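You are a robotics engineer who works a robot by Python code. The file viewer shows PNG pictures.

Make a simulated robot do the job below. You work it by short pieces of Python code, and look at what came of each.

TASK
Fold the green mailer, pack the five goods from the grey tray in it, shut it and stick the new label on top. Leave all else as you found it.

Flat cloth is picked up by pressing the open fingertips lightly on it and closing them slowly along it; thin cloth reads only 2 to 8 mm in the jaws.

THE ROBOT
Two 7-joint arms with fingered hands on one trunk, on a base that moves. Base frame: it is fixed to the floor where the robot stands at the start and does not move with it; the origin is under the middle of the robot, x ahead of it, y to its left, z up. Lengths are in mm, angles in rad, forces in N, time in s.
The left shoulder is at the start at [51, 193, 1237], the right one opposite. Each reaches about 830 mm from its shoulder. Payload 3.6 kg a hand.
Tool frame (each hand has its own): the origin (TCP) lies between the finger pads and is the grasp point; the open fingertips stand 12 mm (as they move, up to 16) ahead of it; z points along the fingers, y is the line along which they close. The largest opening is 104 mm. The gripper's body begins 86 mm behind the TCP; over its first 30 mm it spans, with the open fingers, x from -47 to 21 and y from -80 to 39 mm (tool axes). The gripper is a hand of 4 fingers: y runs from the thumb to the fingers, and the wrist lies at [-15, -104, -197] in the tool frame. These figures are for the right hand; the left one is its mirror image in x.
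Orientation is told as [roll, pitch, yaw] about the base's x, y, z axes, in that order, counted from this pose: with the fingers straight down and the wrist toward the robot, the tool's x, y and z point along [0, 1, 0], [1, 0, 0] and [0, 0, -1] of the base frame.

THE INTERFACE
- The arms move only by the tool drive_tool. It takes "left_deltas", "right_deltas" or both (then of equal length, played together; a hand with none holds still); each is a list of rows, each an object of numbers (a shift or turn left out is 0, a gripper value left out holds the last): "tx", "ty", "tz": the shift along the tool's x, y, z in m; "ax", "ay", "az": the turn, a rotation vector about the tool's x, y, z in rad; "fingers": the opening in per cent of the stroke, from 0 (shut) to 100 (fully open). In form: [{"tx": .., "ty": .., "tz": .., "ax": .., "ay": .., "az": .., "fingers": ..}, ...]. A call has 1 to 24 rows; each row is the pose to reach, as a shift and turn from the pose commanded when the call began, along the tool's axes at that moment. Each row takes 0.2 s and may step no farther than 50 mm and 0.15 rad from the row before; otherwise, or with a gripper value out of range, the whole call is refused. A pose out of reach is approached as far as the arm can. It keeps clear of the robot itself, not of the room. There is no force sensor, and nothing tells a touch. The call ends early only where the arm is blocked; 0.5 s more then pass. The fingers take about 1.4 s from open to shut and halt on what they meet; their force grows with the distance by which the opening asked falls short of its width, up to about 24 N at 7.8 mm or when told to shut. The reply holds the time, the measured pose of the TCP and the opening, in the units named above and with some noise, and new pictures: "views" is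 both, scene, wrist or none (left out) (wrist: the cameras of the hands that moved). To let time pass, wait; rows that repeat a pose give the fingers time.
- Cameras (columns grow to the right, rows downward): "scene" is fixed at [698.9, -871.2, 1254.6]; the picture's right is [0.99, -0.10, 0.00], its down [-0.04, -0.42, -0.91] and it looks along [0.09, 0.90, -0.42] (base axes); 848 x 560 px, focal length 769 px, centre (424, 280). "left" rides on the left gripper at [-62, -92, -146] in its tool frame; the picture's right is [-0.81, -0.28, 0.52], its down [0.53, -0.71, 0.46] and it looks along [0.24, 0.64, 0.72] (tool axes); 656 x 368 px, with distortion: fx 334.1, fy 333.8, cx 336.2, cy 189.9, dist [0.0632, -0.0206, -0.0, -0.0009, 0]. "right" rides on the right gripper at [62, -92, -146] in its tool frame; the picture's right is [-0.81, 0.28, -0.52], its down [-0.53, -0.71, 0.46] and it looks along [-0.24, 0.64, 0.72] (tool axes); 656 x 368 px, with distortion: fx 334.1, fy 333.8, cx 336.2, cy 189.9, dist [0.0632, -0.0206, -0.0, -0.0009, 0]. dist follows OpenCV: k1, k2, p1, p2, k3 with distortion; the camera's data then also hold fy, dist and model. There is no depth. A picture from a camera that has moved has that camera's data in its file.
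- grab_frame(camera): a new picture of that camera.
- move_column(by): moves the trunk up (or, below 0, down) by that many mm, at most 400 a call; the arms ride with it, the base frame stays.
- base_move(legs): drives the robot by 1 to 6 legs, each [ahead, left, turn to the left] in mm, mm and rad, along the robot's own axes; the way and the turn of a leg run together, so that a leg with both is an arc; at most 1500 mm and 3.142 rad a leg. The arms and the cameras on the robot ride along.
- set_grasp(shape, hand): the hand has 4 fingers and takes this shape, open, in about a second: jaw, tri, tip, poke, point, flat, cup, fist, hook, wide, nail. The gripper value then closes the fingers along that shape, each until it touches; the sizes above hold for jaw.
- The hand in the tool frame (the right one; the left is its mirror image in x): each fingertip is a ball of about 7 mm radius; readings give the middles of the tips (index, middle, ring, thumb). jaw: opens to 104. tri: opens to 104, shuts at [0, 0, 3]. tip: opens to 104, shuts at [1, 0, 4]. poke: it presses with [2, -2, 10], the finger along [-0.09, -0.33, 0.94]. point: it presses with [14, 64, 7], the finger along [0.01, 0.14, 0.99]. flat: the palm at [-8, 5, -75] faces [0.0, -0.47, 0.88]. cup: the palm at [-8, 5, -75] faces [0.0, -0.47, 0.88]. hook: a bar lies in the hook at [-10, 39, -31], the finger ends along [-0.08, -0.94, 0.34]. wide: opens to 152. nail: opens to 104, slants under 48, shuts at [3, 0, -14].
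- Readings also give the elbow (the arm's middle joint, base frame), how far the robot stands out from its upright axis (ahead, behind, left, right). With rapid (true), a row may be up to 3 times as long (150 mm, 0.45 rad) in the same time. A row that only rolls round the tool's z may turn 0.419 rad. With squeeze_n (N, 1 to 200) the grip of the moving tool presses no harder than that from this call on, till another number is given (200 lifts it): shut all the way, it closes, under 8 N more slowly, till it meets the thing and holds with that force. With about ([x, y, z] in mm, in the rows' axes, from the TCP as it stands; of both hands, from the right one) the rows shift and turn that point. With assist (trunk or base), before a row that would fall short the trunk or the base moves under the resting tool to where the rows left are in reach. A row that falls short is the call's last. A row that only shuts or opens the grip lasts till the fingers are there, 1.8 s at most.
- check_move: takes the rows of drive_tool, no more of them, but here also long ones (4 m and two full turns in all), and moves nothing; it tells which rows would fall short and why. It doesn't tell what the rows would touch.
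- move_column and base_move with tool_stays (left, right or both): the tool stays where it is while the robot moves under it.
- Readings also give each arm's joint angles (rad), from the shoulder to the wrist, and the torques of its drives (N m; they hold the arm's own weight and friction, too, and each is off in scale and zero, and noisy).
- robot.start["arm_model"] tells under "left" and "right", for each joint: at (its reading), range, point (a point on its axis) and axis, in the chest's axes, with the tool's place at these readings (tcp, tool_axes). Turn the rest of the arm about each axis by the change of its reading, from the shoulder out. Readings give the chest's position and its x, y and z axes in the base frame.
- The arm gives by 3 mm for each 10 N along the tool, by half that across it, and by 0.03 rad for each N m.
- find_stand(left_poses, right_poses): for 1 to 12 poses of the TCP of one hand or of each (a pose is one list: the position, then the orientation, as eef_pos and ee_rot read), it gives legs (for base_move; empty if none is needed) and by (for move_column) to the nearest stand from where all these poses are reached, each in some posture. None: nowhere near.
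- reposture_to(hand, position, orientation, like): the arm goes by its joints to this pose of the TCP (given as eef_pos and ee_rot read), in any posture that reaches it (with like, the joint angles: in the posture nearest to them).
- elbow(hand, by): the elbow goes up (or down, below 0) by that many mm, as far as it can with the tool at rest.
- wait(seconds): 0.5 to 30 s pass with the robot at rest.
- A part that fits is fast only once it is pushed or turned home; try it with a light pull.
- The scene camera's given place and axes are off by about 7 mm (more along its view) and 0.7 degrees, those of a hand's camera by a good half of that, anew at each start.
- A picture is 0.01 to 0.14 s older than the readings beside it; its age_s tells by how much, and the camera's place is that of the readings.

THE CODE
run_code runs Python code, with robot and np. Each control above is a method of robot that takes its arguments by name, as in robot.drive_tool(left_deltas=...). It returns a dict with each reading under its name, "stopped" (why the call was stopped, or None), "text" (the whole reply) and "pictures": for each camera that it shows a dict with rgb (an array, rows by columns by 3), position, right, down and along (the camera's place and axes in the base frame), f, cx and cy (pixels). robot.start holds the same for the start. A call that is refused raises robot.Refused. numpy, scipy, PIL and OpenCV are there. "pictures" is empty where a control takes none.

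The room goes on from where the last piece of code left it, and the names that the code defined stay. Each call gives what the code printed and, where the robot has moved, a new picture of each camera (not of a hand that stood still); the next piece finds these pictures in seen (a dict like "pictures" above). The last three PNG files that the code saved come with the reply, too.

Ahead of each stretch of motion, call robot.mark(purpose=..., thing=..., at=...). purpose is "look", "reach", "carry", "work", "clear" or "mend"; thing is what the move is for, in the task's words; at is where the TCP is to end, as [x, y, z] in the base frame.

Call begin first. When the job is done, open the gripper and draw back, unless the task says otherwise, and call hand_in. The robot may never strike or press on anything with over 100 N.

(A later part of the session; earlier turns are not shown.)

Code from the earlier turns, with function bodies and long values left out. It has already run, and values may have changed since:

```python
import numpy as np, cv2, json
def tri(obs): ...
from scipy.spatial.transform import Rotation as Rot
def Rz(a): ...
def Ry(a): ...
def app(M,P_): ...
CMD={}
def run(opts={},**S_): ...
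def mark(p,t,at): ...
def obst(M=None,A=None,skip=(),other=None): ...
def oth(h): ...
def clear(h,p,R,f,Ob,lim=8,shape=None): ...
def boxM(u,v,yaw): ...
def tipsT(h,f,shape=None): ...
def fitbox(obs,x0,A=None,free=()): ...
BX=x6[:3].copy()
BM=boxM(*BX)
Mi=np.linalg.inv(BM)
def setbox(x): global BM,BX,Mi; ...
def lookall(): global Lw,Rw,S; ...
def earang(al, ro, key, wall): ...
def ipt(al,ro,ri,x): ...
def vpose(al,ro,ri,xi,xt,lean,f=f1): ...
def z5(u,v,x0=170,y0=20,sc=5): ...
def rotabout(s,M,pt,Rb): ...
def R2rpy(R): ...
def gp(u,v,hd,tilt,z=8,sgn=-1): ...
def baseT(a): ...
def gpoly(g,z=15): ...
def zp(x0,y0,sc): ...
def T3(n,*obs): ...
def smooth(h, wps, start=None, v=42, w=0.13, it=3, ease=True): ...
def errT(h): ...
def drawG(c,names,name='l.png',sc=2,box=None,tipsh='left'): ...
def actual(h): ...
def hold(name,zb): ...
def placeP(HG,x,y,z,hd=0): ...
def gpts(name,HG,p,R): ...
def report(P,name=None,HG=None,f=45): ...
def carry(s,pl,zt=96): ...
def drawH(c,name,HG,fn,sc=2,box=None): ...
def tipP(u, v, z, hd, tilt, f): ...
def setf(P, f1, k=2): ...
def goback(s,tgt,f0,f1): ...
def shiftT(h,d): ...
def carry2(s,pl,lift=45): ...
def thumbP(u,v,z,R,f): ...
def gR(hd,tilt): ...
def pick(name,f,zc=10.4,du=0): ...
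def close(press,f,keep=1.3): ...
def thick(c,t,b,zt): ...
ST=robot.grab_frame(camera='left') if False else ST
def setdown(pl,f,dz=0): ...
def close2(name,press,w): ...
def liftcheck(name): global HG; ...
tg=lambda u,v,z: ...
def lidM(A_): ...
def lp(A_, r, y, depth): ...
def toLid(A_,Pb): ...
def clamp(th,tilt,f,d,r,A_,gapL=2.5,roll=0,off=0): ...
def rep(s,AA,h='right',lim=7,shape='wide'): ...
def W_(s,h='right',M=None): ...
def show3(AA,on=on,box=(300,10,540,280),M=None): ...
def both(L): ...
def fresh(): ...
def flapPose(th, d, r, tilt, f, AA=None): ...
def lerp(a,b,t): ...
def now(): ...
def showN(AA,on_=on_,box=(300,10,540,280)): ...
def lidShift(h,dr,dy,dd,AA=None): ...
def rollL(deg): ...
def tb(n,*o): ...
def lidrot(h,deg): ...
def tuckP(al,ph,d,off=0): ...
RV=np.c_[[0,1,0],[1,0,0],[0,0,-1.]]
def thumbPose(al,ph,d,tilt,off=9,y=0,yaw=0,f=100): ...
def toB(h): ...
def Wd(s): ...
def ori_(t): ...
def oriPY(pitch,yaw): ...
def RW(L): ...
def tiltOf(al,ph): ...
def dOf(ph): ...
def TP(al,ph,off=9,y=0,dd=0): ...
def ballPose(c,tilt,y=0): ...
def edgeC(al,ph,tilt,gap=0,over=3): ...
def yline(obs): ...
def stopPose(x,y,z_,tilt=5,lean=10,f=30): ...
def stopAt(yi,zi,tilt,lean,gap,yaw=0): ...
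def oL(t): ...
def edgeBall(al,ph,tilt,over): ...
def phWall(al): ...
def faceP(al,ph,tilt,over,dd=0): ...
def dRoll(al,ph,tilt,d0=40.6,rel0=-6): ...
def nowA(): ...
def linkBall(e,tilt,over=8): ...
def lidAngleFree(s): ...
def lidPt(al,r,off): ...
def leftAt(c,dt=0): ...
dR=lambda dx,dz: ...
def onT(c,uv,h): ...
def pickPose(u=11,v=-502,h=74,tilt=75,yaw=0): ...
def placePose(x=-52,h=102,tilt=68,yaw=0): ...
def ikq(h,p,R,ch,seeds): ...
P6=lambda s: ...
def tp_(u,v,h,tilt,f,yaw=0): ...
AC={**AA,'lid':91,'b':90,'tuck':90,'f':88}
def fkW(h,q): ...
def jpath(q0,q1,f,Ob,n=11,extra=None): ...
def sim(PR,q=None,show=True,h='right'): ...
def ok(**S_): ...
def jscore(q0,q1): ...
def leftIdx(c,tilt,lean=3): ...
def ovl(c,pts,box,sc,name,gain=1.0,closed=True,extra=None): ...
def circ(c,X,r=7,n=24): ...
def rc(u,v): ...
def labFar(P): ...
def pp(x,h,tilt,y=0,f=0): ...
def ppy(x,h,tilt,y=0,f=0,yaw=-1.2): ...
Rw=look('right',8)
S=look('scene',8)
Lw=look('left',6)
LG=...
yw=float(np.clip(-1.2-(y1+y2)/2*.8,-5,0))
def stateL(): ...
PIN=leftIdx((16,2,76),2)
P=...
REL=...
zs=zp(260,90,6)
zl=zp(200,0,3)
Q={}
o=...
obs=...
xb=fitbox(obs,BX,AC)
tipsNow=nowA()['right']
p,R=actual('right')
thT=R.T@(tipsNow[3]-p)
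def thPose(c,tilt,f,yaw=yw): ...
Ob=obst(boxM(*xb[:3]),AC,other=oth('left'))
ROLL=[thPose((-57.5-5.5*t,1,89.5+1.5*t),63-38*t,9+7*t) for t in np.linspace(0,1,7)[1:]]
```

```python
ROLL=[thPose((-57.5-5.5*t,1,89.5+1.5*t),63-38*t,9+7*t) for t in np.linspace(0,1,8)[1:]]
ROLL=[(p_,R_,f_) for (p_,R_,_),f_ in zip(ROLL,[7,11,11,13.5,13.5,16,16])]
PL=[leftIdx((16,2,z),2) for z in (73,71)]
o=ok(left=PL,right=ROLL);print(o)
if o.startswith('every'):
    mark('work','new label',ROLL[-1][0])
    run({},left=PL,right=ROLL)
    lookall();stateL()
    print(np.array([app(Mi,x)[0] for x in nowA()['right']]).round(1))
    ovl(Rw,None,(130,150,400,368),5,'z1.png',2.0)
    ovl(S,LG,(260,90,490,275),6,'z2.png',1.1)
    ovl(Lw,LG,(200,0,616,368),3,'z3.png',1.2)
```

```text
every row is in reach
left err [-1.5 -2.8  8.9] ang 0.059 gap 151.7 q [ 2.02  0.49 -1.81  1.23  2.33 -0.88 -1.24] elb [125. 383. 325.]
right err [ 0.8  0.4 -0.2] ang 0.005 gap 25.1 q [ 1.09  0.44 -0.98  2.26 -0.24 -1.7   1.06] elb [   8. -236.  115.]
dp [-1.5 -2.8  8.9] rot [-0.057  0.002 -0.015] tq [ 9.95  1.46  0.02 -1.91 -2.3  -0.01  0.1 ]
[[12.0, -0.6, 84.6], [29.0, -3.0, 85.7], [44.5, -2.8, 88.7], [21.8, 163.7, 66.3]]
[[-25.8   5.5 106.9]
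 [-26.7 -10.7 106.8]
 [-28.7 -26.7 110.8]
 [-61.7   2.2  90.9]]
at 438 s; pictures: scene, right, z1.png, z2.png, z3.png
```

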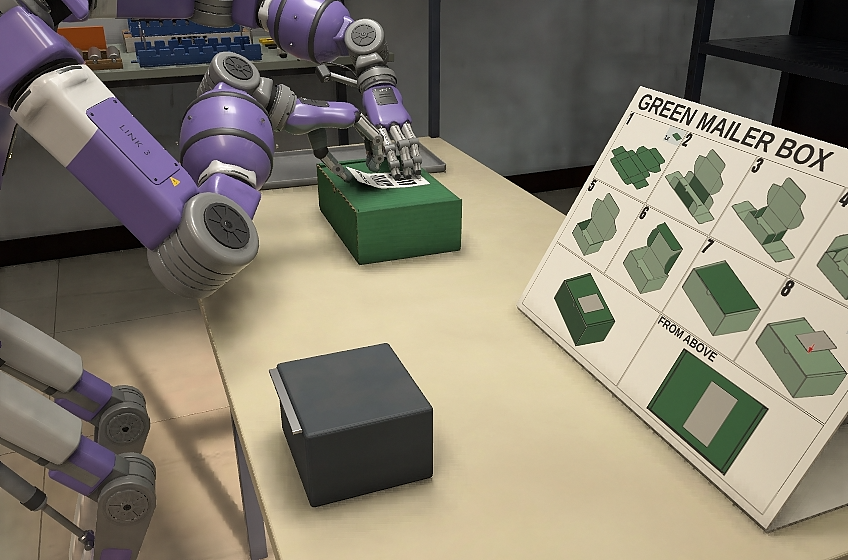

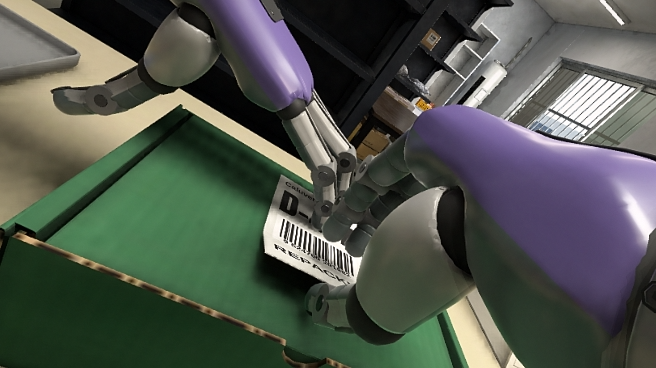

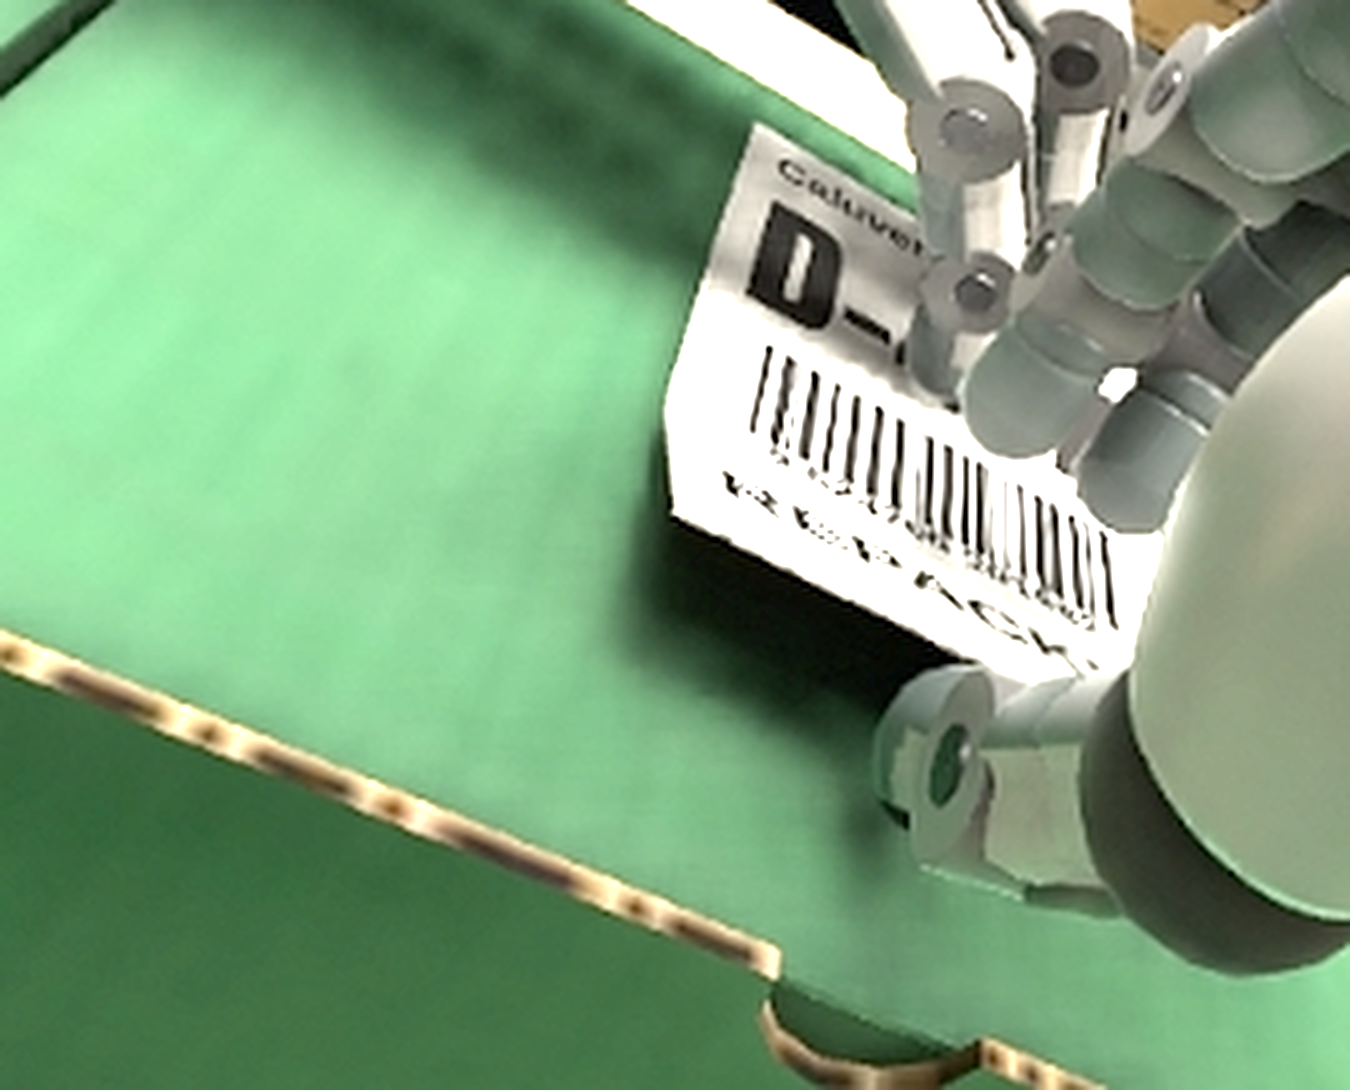

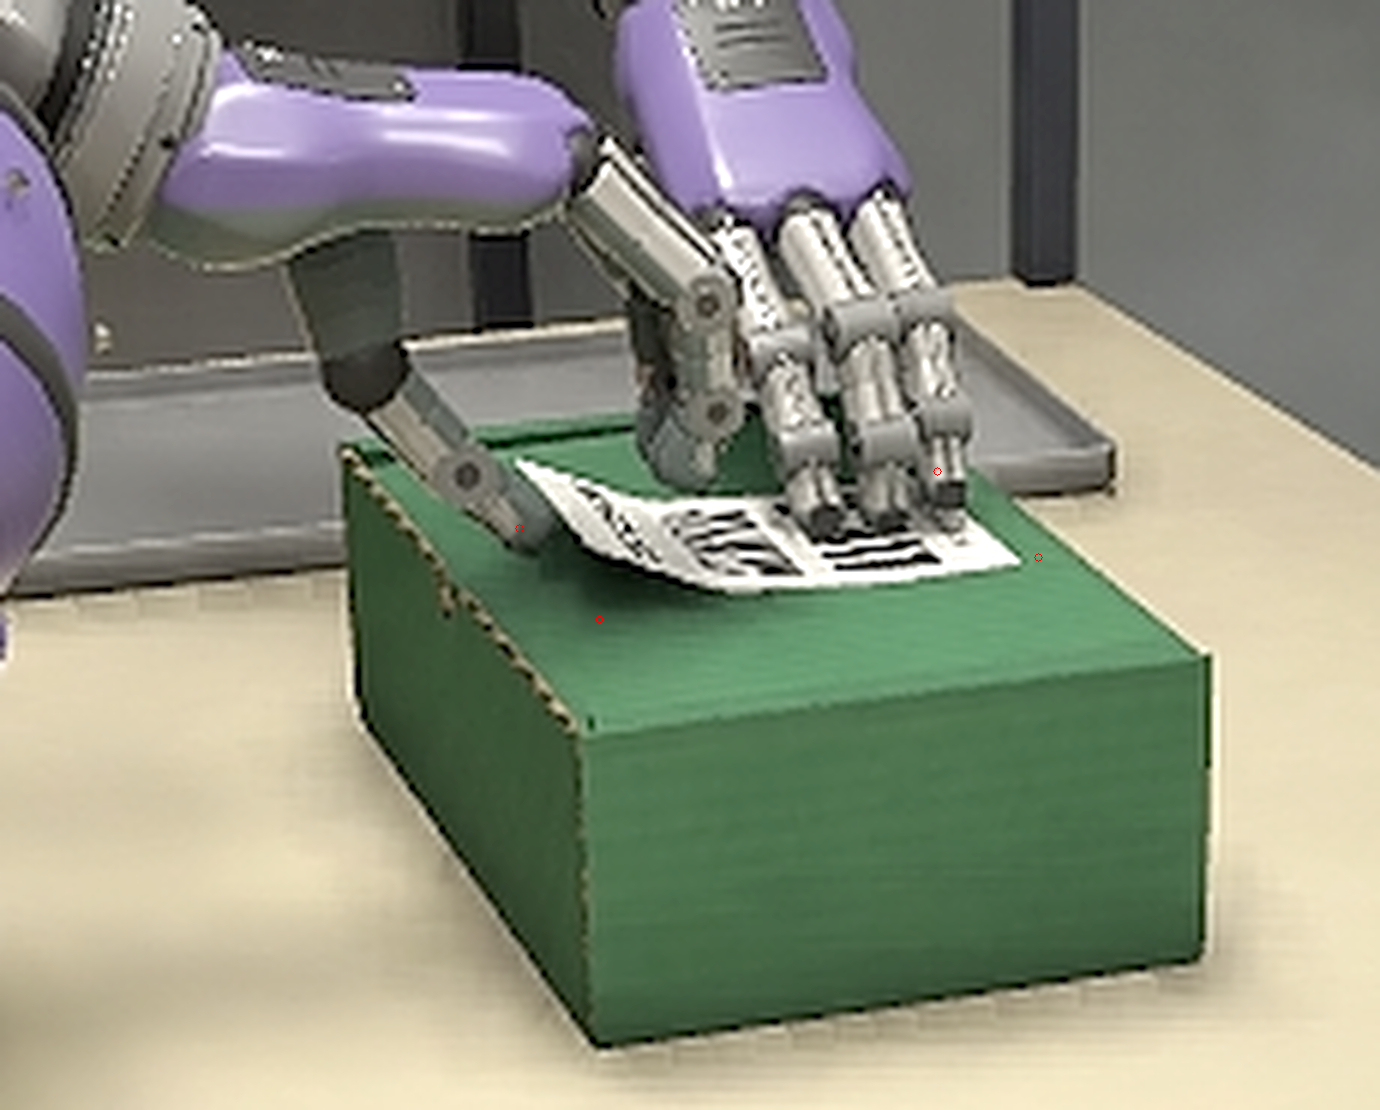

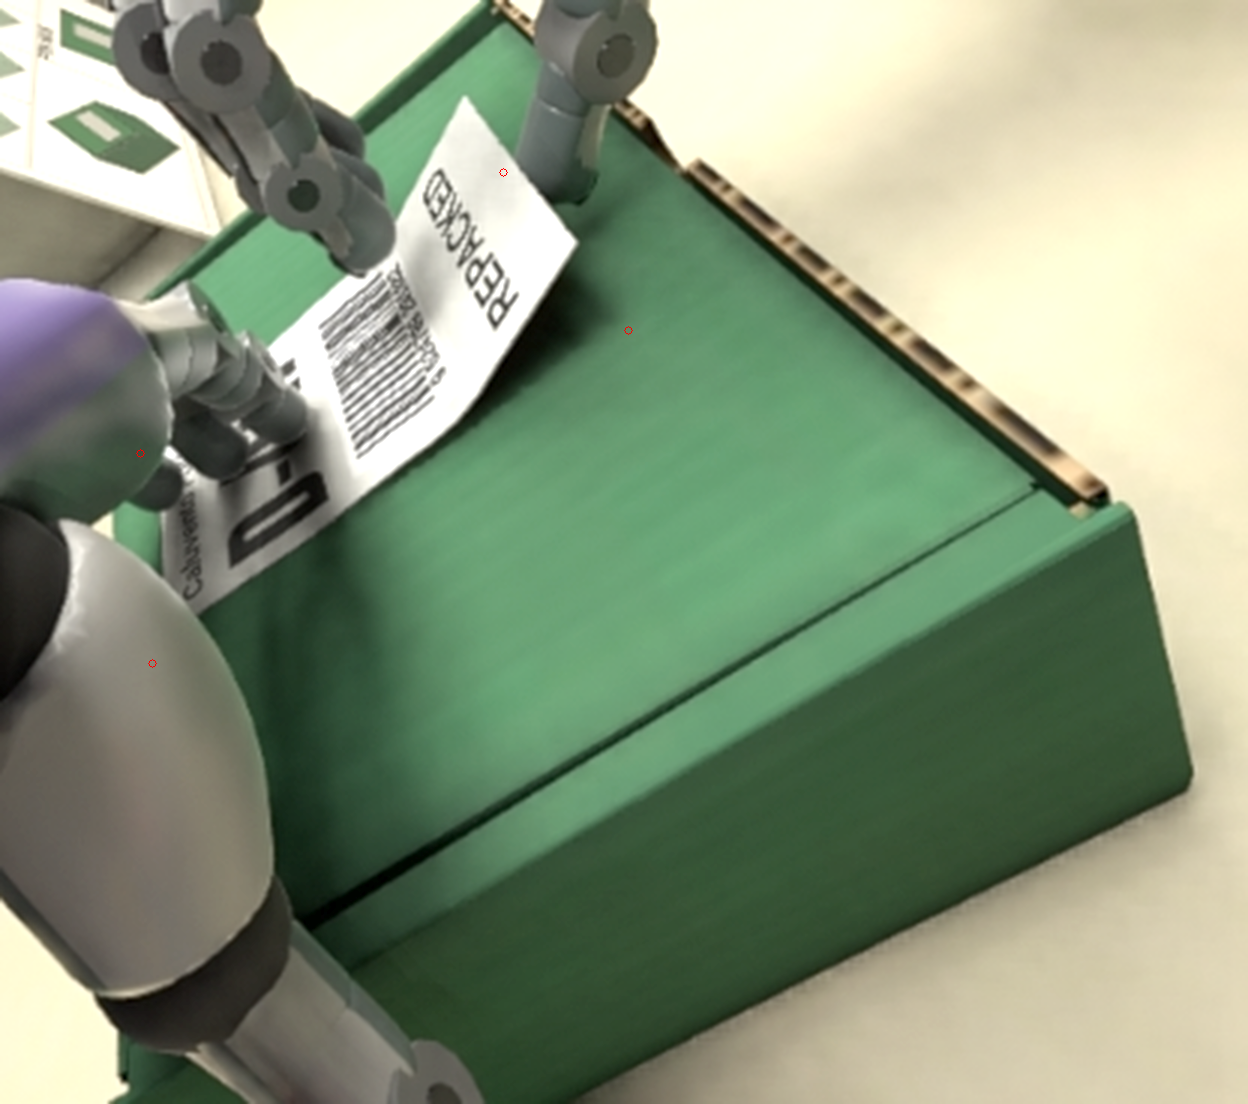

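```python
BK=[thPose((x_,1,91),25,16) for x_ in (-66,-69.5,-73,-77)]
o=ok(right=BK);print(o)
if o.startswith('every'):
    mark('clear','new label',BK[-1][0])
    run({},right=BK)
    lookall();stateL()
    print(np.array([app(Mi,x)[0] for x in nowA()['right']]).round(1))
    ovl(Rw,None,(130,150,400,368),5,'z1.png',2.0)
    ovl(S,LG,(260,90,490,275),6,'z2.png',1.1)
    ovl(Lw,LG,(200,0,616,368),3,'z3.png',1.2)
```

```text
every row is in reach
right err [ 1.2  0.7 -0.4] ang 0.007 gap 25.1 q [ 1.08  0.45 -1.01  2.31 -0.25 -1.73  1.08] elb [   6. -240.  114.]
dp [-1.5 -3.3  9. ] rot [-0.057  0.002 -0.015] tq [10.17  1.68 -0.32 -1.81 -2.44 -0.04  0.12]
[[12.0, -1.0, 84.7], [29.2, -2.4, 85.8], [44.5, -3.2, 88.8], [21.8, 163.3, 66.4]]
[[-39.7   6.3 106.7]
 [-40.9 -10.9 106.6]
 [-41.9 -27.2 110.5]
 [-75.9   2.1  90.7]]
at 439 s; pictures: scene, right, z1.png, z2.png, z3.png
```

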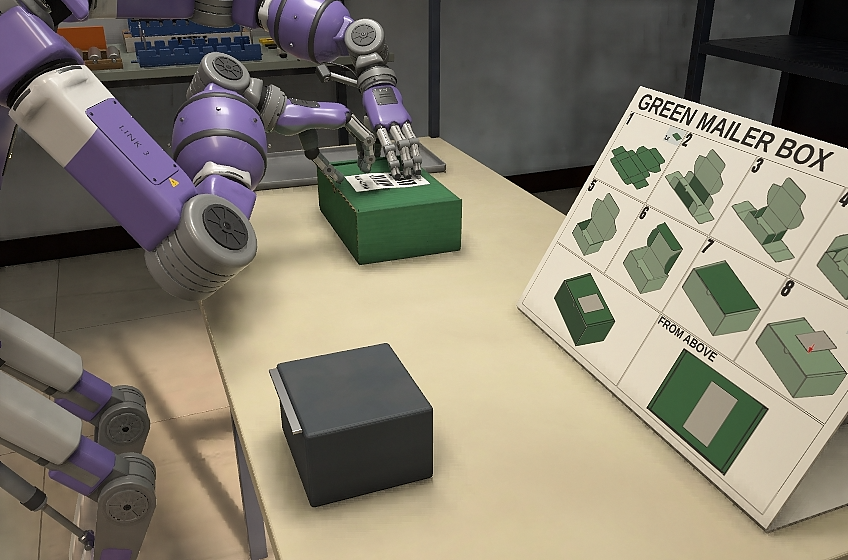

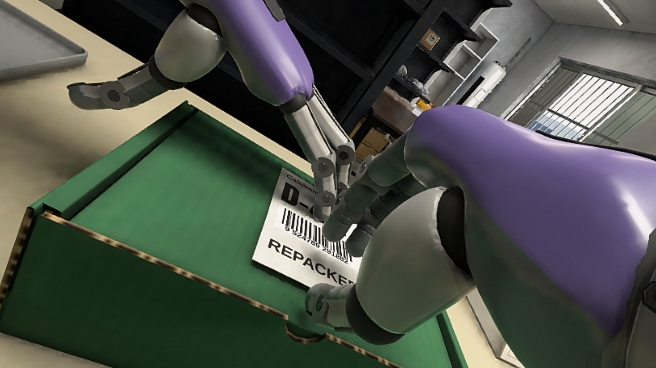

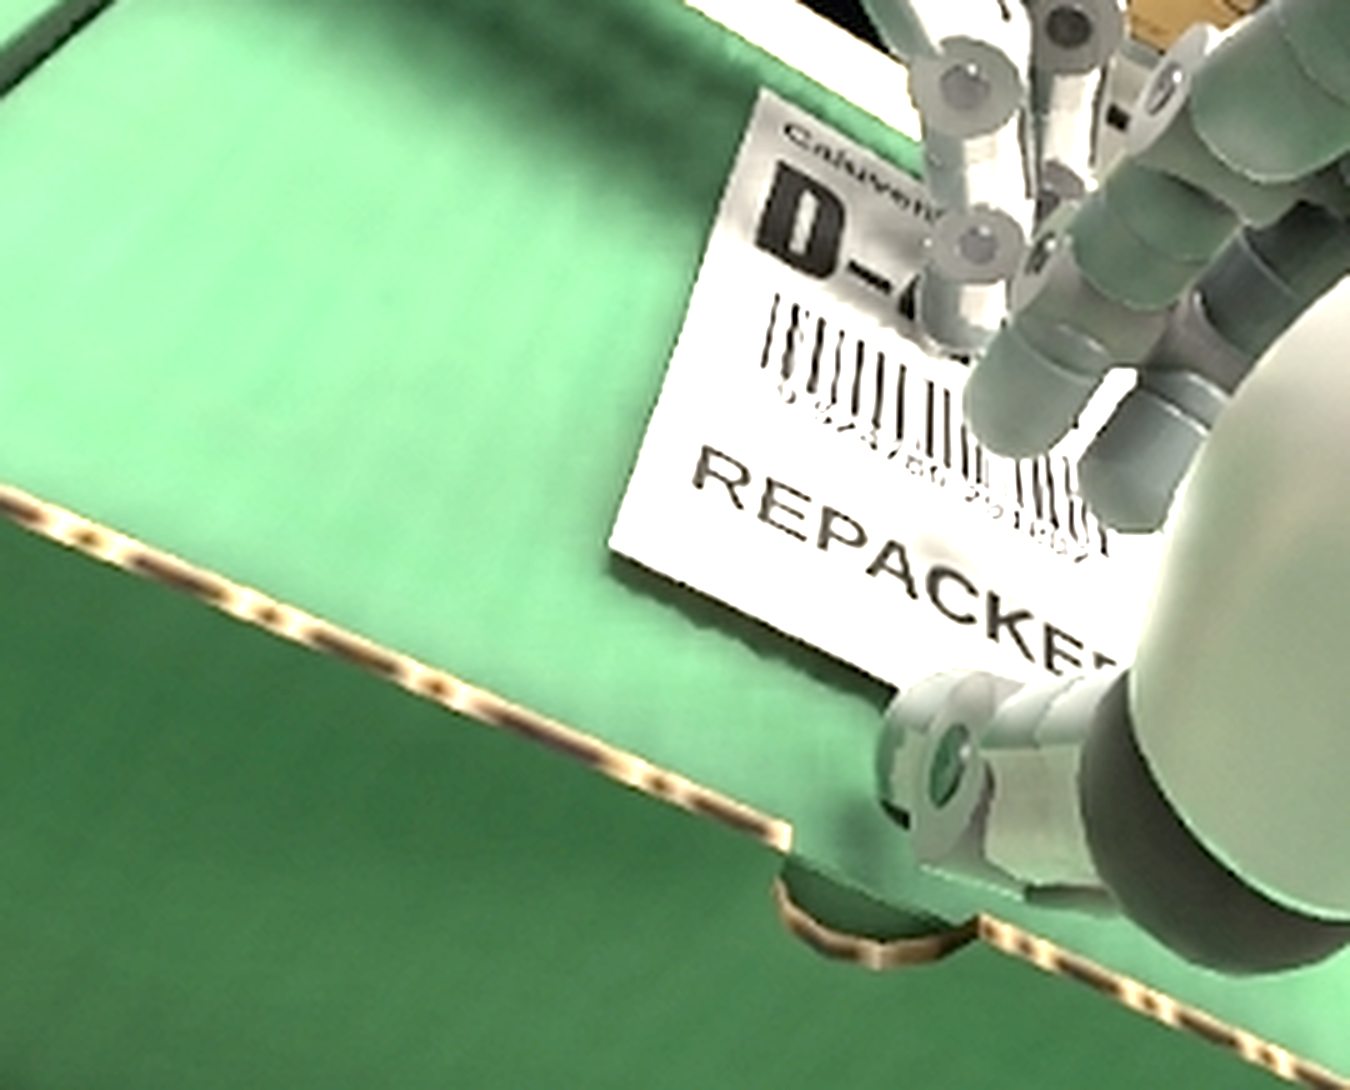

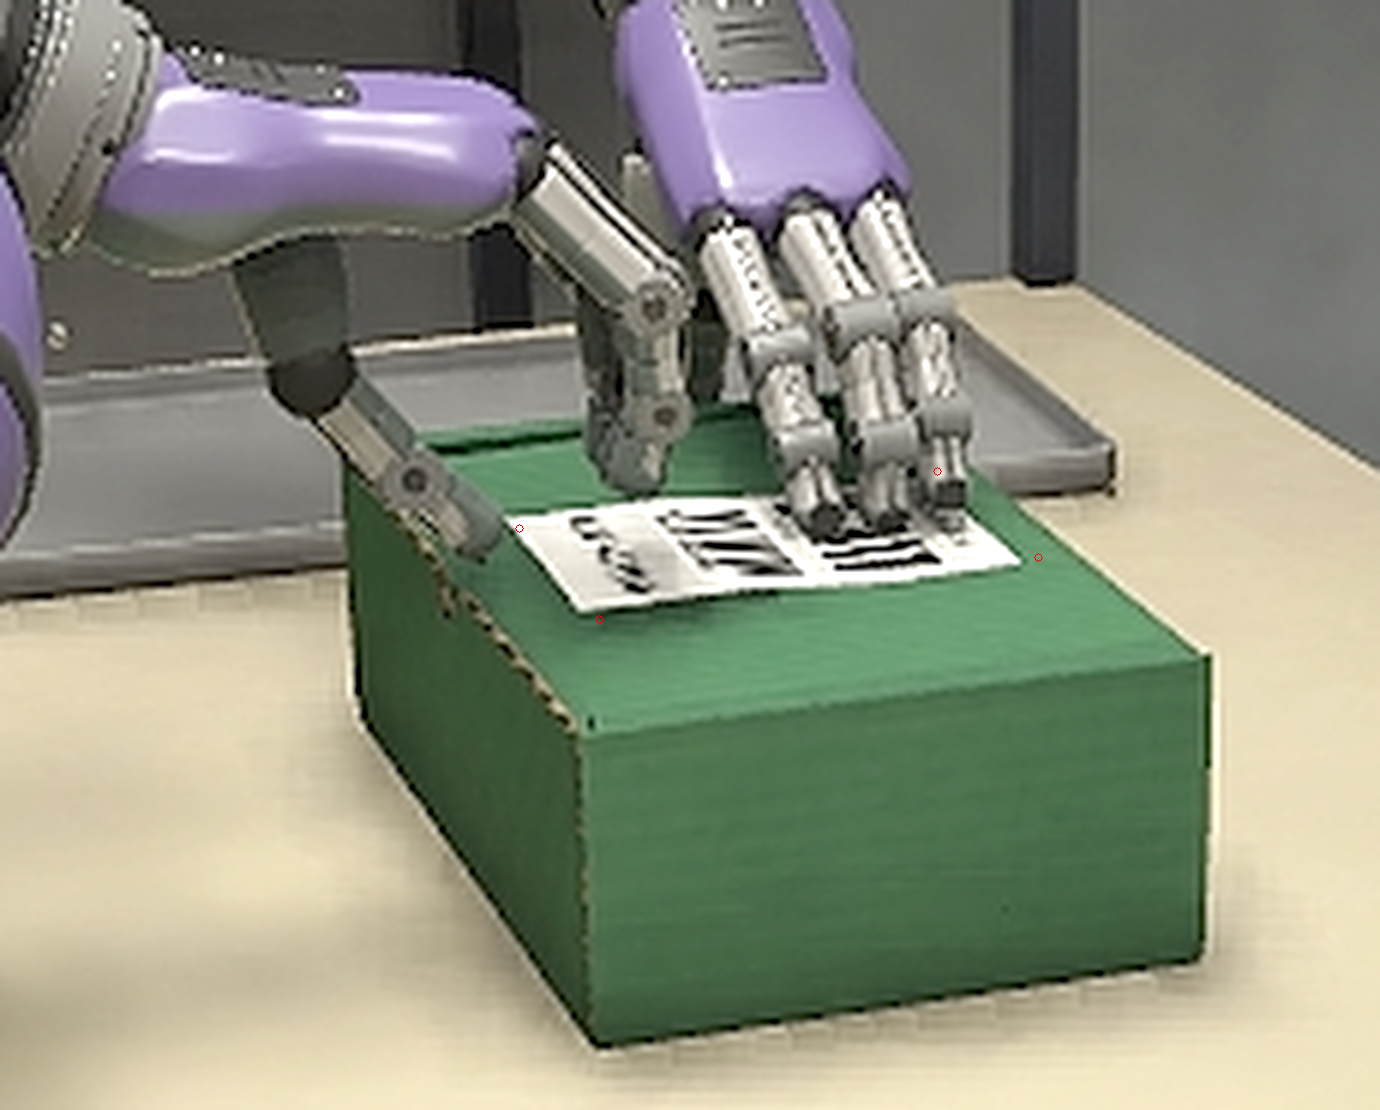

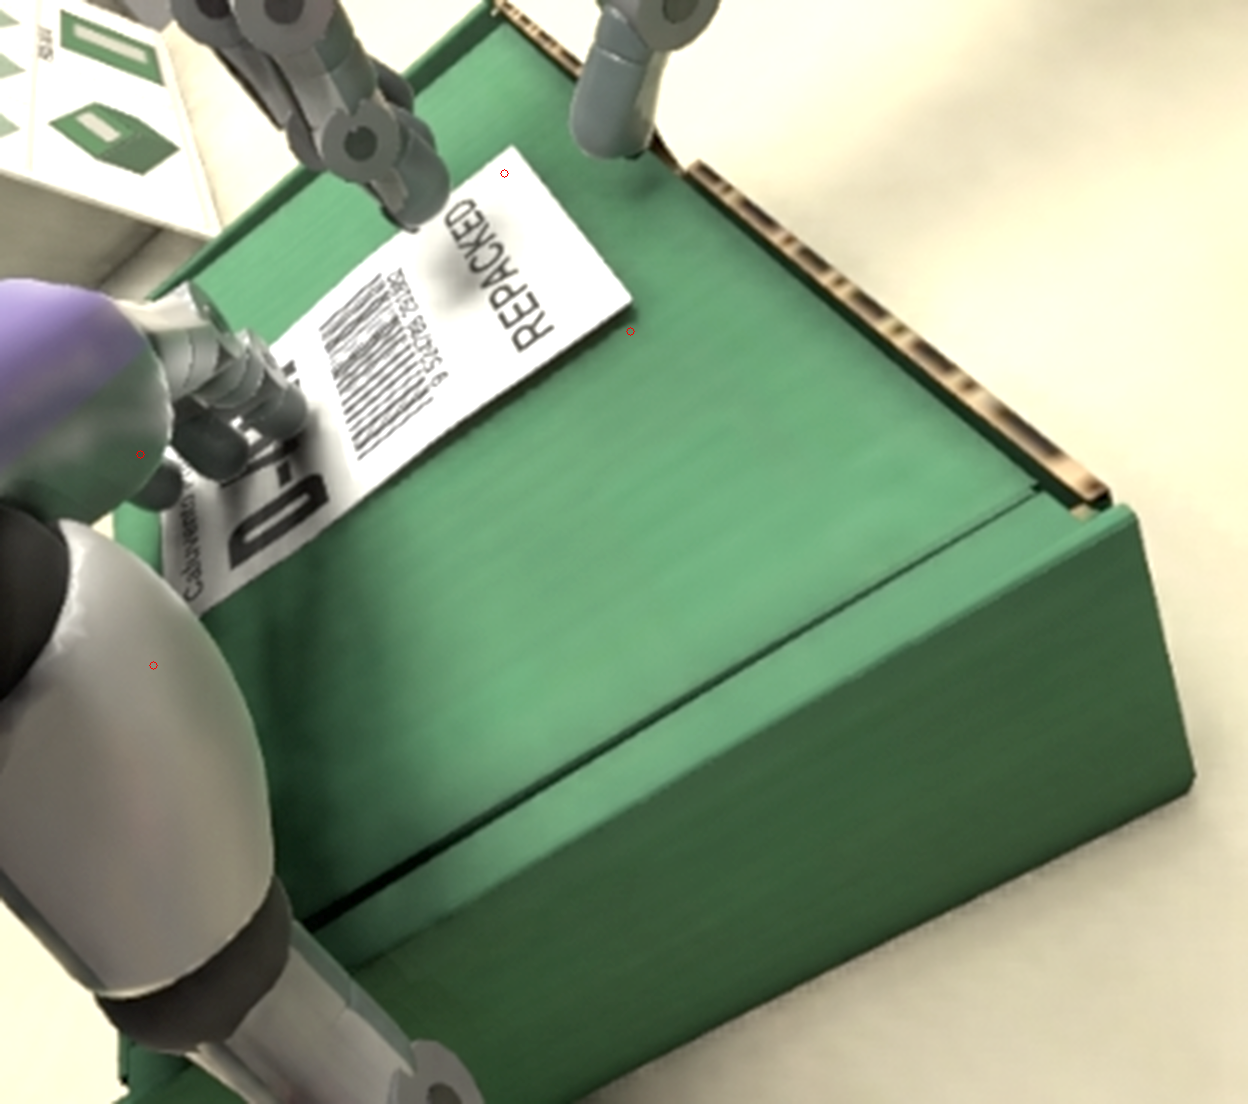

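```python
setbox(xb);Ob=obst(BM,AC)
print(app(Mi,CMD['right'][0]).round(1),np.array([app(Mi,x)[0] for x in nowA()['left']]).round(1))
RET=smooth('right',[ppy(-52,140,22,y=-20,f=24,yaw=0),ppy(-40,200,12,y=-190,f=50,yaw=0)],v=36)
print(len(RET),ok(right=RET));q=sim(RET)
def tz(x): return 84.5+(x-18)*.02
for y,lean in [(2,3),(32,3),(-28,-8),(2,-3),(32,-3)]:
    for x_ in (-49,20):
        s=leftIdx((x_,y,tz(x_)),-2,lean+2.5)
        print(x_,y,lean,clear('left',*s,{k:v for k,v in Ob.items() if k!='lid'},25),((s[0]+tipsT('left',100,'wide')@s[1].T-BM[:3,3])@BM[:3,:3]).round(1).tolist(),ok(left=[leftIdx((x_,y,74),-2,lean)]))
```

```text
[[-53.5   0.5 102. ]] [[ 18.4  -0.8  84.7]
 [ 35.6  -2.3  85.8]
 [ 50.9  -3.1  88.8]
 [ 29.  163.4  66.4]]
8 every row is in reach
[250.   6. 119.] 19 W242 f:th_9 20, lid:th_9 22, tuck:th_9 22 [ 1.   0.4 -0.9  2.3 -0.2 -1.7  0.9] e0 [  -7. -228.  102.]
[251. -17. 140.] 25 W228  [ 1.   0.4 -0.7  2.4 -0.1 -1.8  0.8] e0 [  -5. -237.  107.]
[252. -45. 153.] 30 W220  [ 1.1  0.5 -0.7  2.4  0.1 -1.8  0.8] e0 [  -1. -266.  125.]
[253. -74. 165.] 34 W218  [ 1.2  0.7 -0.7  2.4  0.3 -1.7  0.9] e0 [   3. -312.  165.]
[ 255. -104.  176.] 39 W223  [ 1.3  0.9 -0.7  2.4  0.5 -1.6  1.1] e0 [  -5. -357.  216.]
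[ 256. -133.  186.] 43 W232  [ 1.4  1.1 -0.8  2.4  0.6 -1.5  1.1] e0 [ -23. -387.  259.]
[ 257. -163.  197.] 48 W247  [ 1.5  1.2 -0.8  2.4  0.8 -1.4  1.1] e0 [ -44. -406.  289.]
[ 258. -176.  201.] 50 W254  [ 1.5  1.2 -0.9  2.3  0.8 -1.4  1. ] e0 [ -54. -413.  304.]
-49 2 3 W459 f:f0_9 22, tuck:f0_9 15, fL:th_5 21, oL:th_5 17, iL:th_4 22 [[-49.0, 2.0, 83.2], [-32.1, 1.8, 81.1], [-15.0, 3.9, 82.3], [-43.0, 166.4, 68.6]] every row is in reach
20 2 3 W527 b:f2_9 15, bL:th_5 23, oL:th_5 17, iL:th_4 23 [[20.0, 2.0, 84.5], [36.9, 1.8, 82.5], [54.0, 3.9, 83.7], [26.0, 166.4, 70.0]] every row is in reach
-49 32 3 W460 f:f0_9 22, tuck:f0_9 15 [[-49.0, 32.0, 83.2], [-32.1, 31.8, 81.1], [-15.0, 33.9, 82.3], [-43.0, 196.4, 68.6]] every row is in reach
20 32 3 W528 b:f2_9 15 [[20.0, 32.0, 84.5], [36.9, 31.8, 82.5], [54.0, 33.9, 83.7], [26.0, 196.4, 70.0]] every row is in reach
-49 -28 -8 W460 f:f0_9 22, tuck:f0_9 15, fL:th_8 23, dL:th_7 25, oL:th_8 18, iL:th_7 21 [[-49.0, -28.0, 83.2], [-32.1, -27.8, 81.1], [-15.0, -25.9, 82.7], [-43.0, 136.1, 100.3]] every row is in reach
20 -28 -8 W528 b:f2_9 15, dL:th_7 25, oL:th_8 20, iL:th_8 22 [[20.0, -28.0, 84.5], [36.9, -27.8, 82.5], [54.0, -25.9, 84.0], [26.0, 136.1, 101.6]] every row is in reach
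-49 2 -3 W457 f:f0_9 22, tuck:f0_9 15 [[-49.0, 2.0, 83.2], [-32.1, 2.0, 81.1], [-15.0, 4.0, 82.5], [-43.0, 167.0, 85.9]] every row is in reach
20 2 -3 W525 b:f2_9 15 [[20.0, 2.0, 84.5], [36.9, 2.0, 82.4], [54.0, 4.0, 83.9], [26.0, 167.0, 87.3]] every row is in reach
-49 32 -3 W457 f:f0_9 22, tuck:f0_9 15 [[-49.0, 32.0, 83.2], [-32.1, 32.0, 81.1], [-15.0, 34.0, 82.5], [-43.0, 197.0, 85.9]] every row is in reach
20 32 -3 W525 b:f2_9 15 [[20.0, 32.0, 84.5], [36.9, 32.0, 82.4], [54.0, 34.0, 83.9], [26.0, 197.0, 87.3]] every row is in reach
at 439 s; pictures: scene
```

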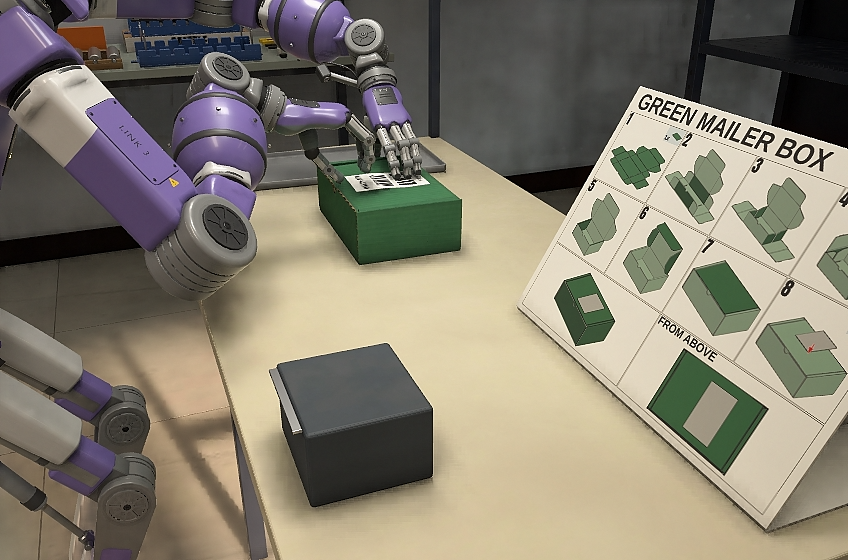

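```python
RET=smooth('right',[ppy(-48,140,21,y=-22,f=24,yaw=0),ppy(-25,195,12,y=-185,f=50,yaw=0)],v=40)
def dab(x,y,lean,tilt=3):
    return [leftIdx((x,y,tz(x)+d),tilt,lean) for d in (7,-3,-9.5,-11.5,-8,6)]
hold=(CMD['left'][0],CMD['left'][1],100)
c=app(Mi,CMD['left'][0]+CMD['left'][1]@tipsT('left',100,'wide')[0])[0];print(c)
PL=[hold]*2+[leftIdx((c[0],c[1],80),2,3),leftIdx((c[0],c[1],93),2,3)]+dab(-9,2,1)+dab(-48,2,-1)+[leftIdx((-46,-4,100),3,-4)]
o=ok(left=PL,right=RET);print(len(PL),len(RET),o)
if o.startswith('every'):
    mark('work','new label',PL[-4][0])
    run({},left=PL,right=RET)
    lookall();stateL()
    LG=app(BM,np.array([[58.5,38.5,79],[58.5,-38.5,79],[-56.5,38.5,76],[-56.5,-38.5,76]]))
    ovl(Rw,None,(0,0,400,368),3,'z1.png',1.3)
    ovl(S,LG,(260,90,490,275),6,'z2.png',1.1)
    ovl(Lw,LG,(100,0,616,368),2.6,'z3.png',1.2)
```

```text
[22.44285065  2.18127951 71.        ]
17 7 every row is in reach
left err [-0.2 -0.3  0.7] ang 0.016 gap 151.7 q [ 2.28  0.56 -2.01  1.66  2.12 -0.74 -0.81] elb [111. 403. 392.]
right err [ 1.   0.5 -1.4] ang 0.012 gap 75.4 q [ 1.13  0.91 -0.34  2.29  0.7  -1.61  0.76] elb [ -26. -365.  204.]
dp [-0.2 -0.3  0.7] rot [-0.008  0.013 -0.005] tq [15.3  -0.15  6.67 -0.64  0.28  0.44  0.08]
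[[-47.8, -4.2, 102.5], [-30.6, -5.6, 102.3], [-15.2, -6.4, 106.1], [-40.0, 160.2, 112.1]]
at 444 s; pictures: scene, right, left, z1.png, z2.png, z3.png
```

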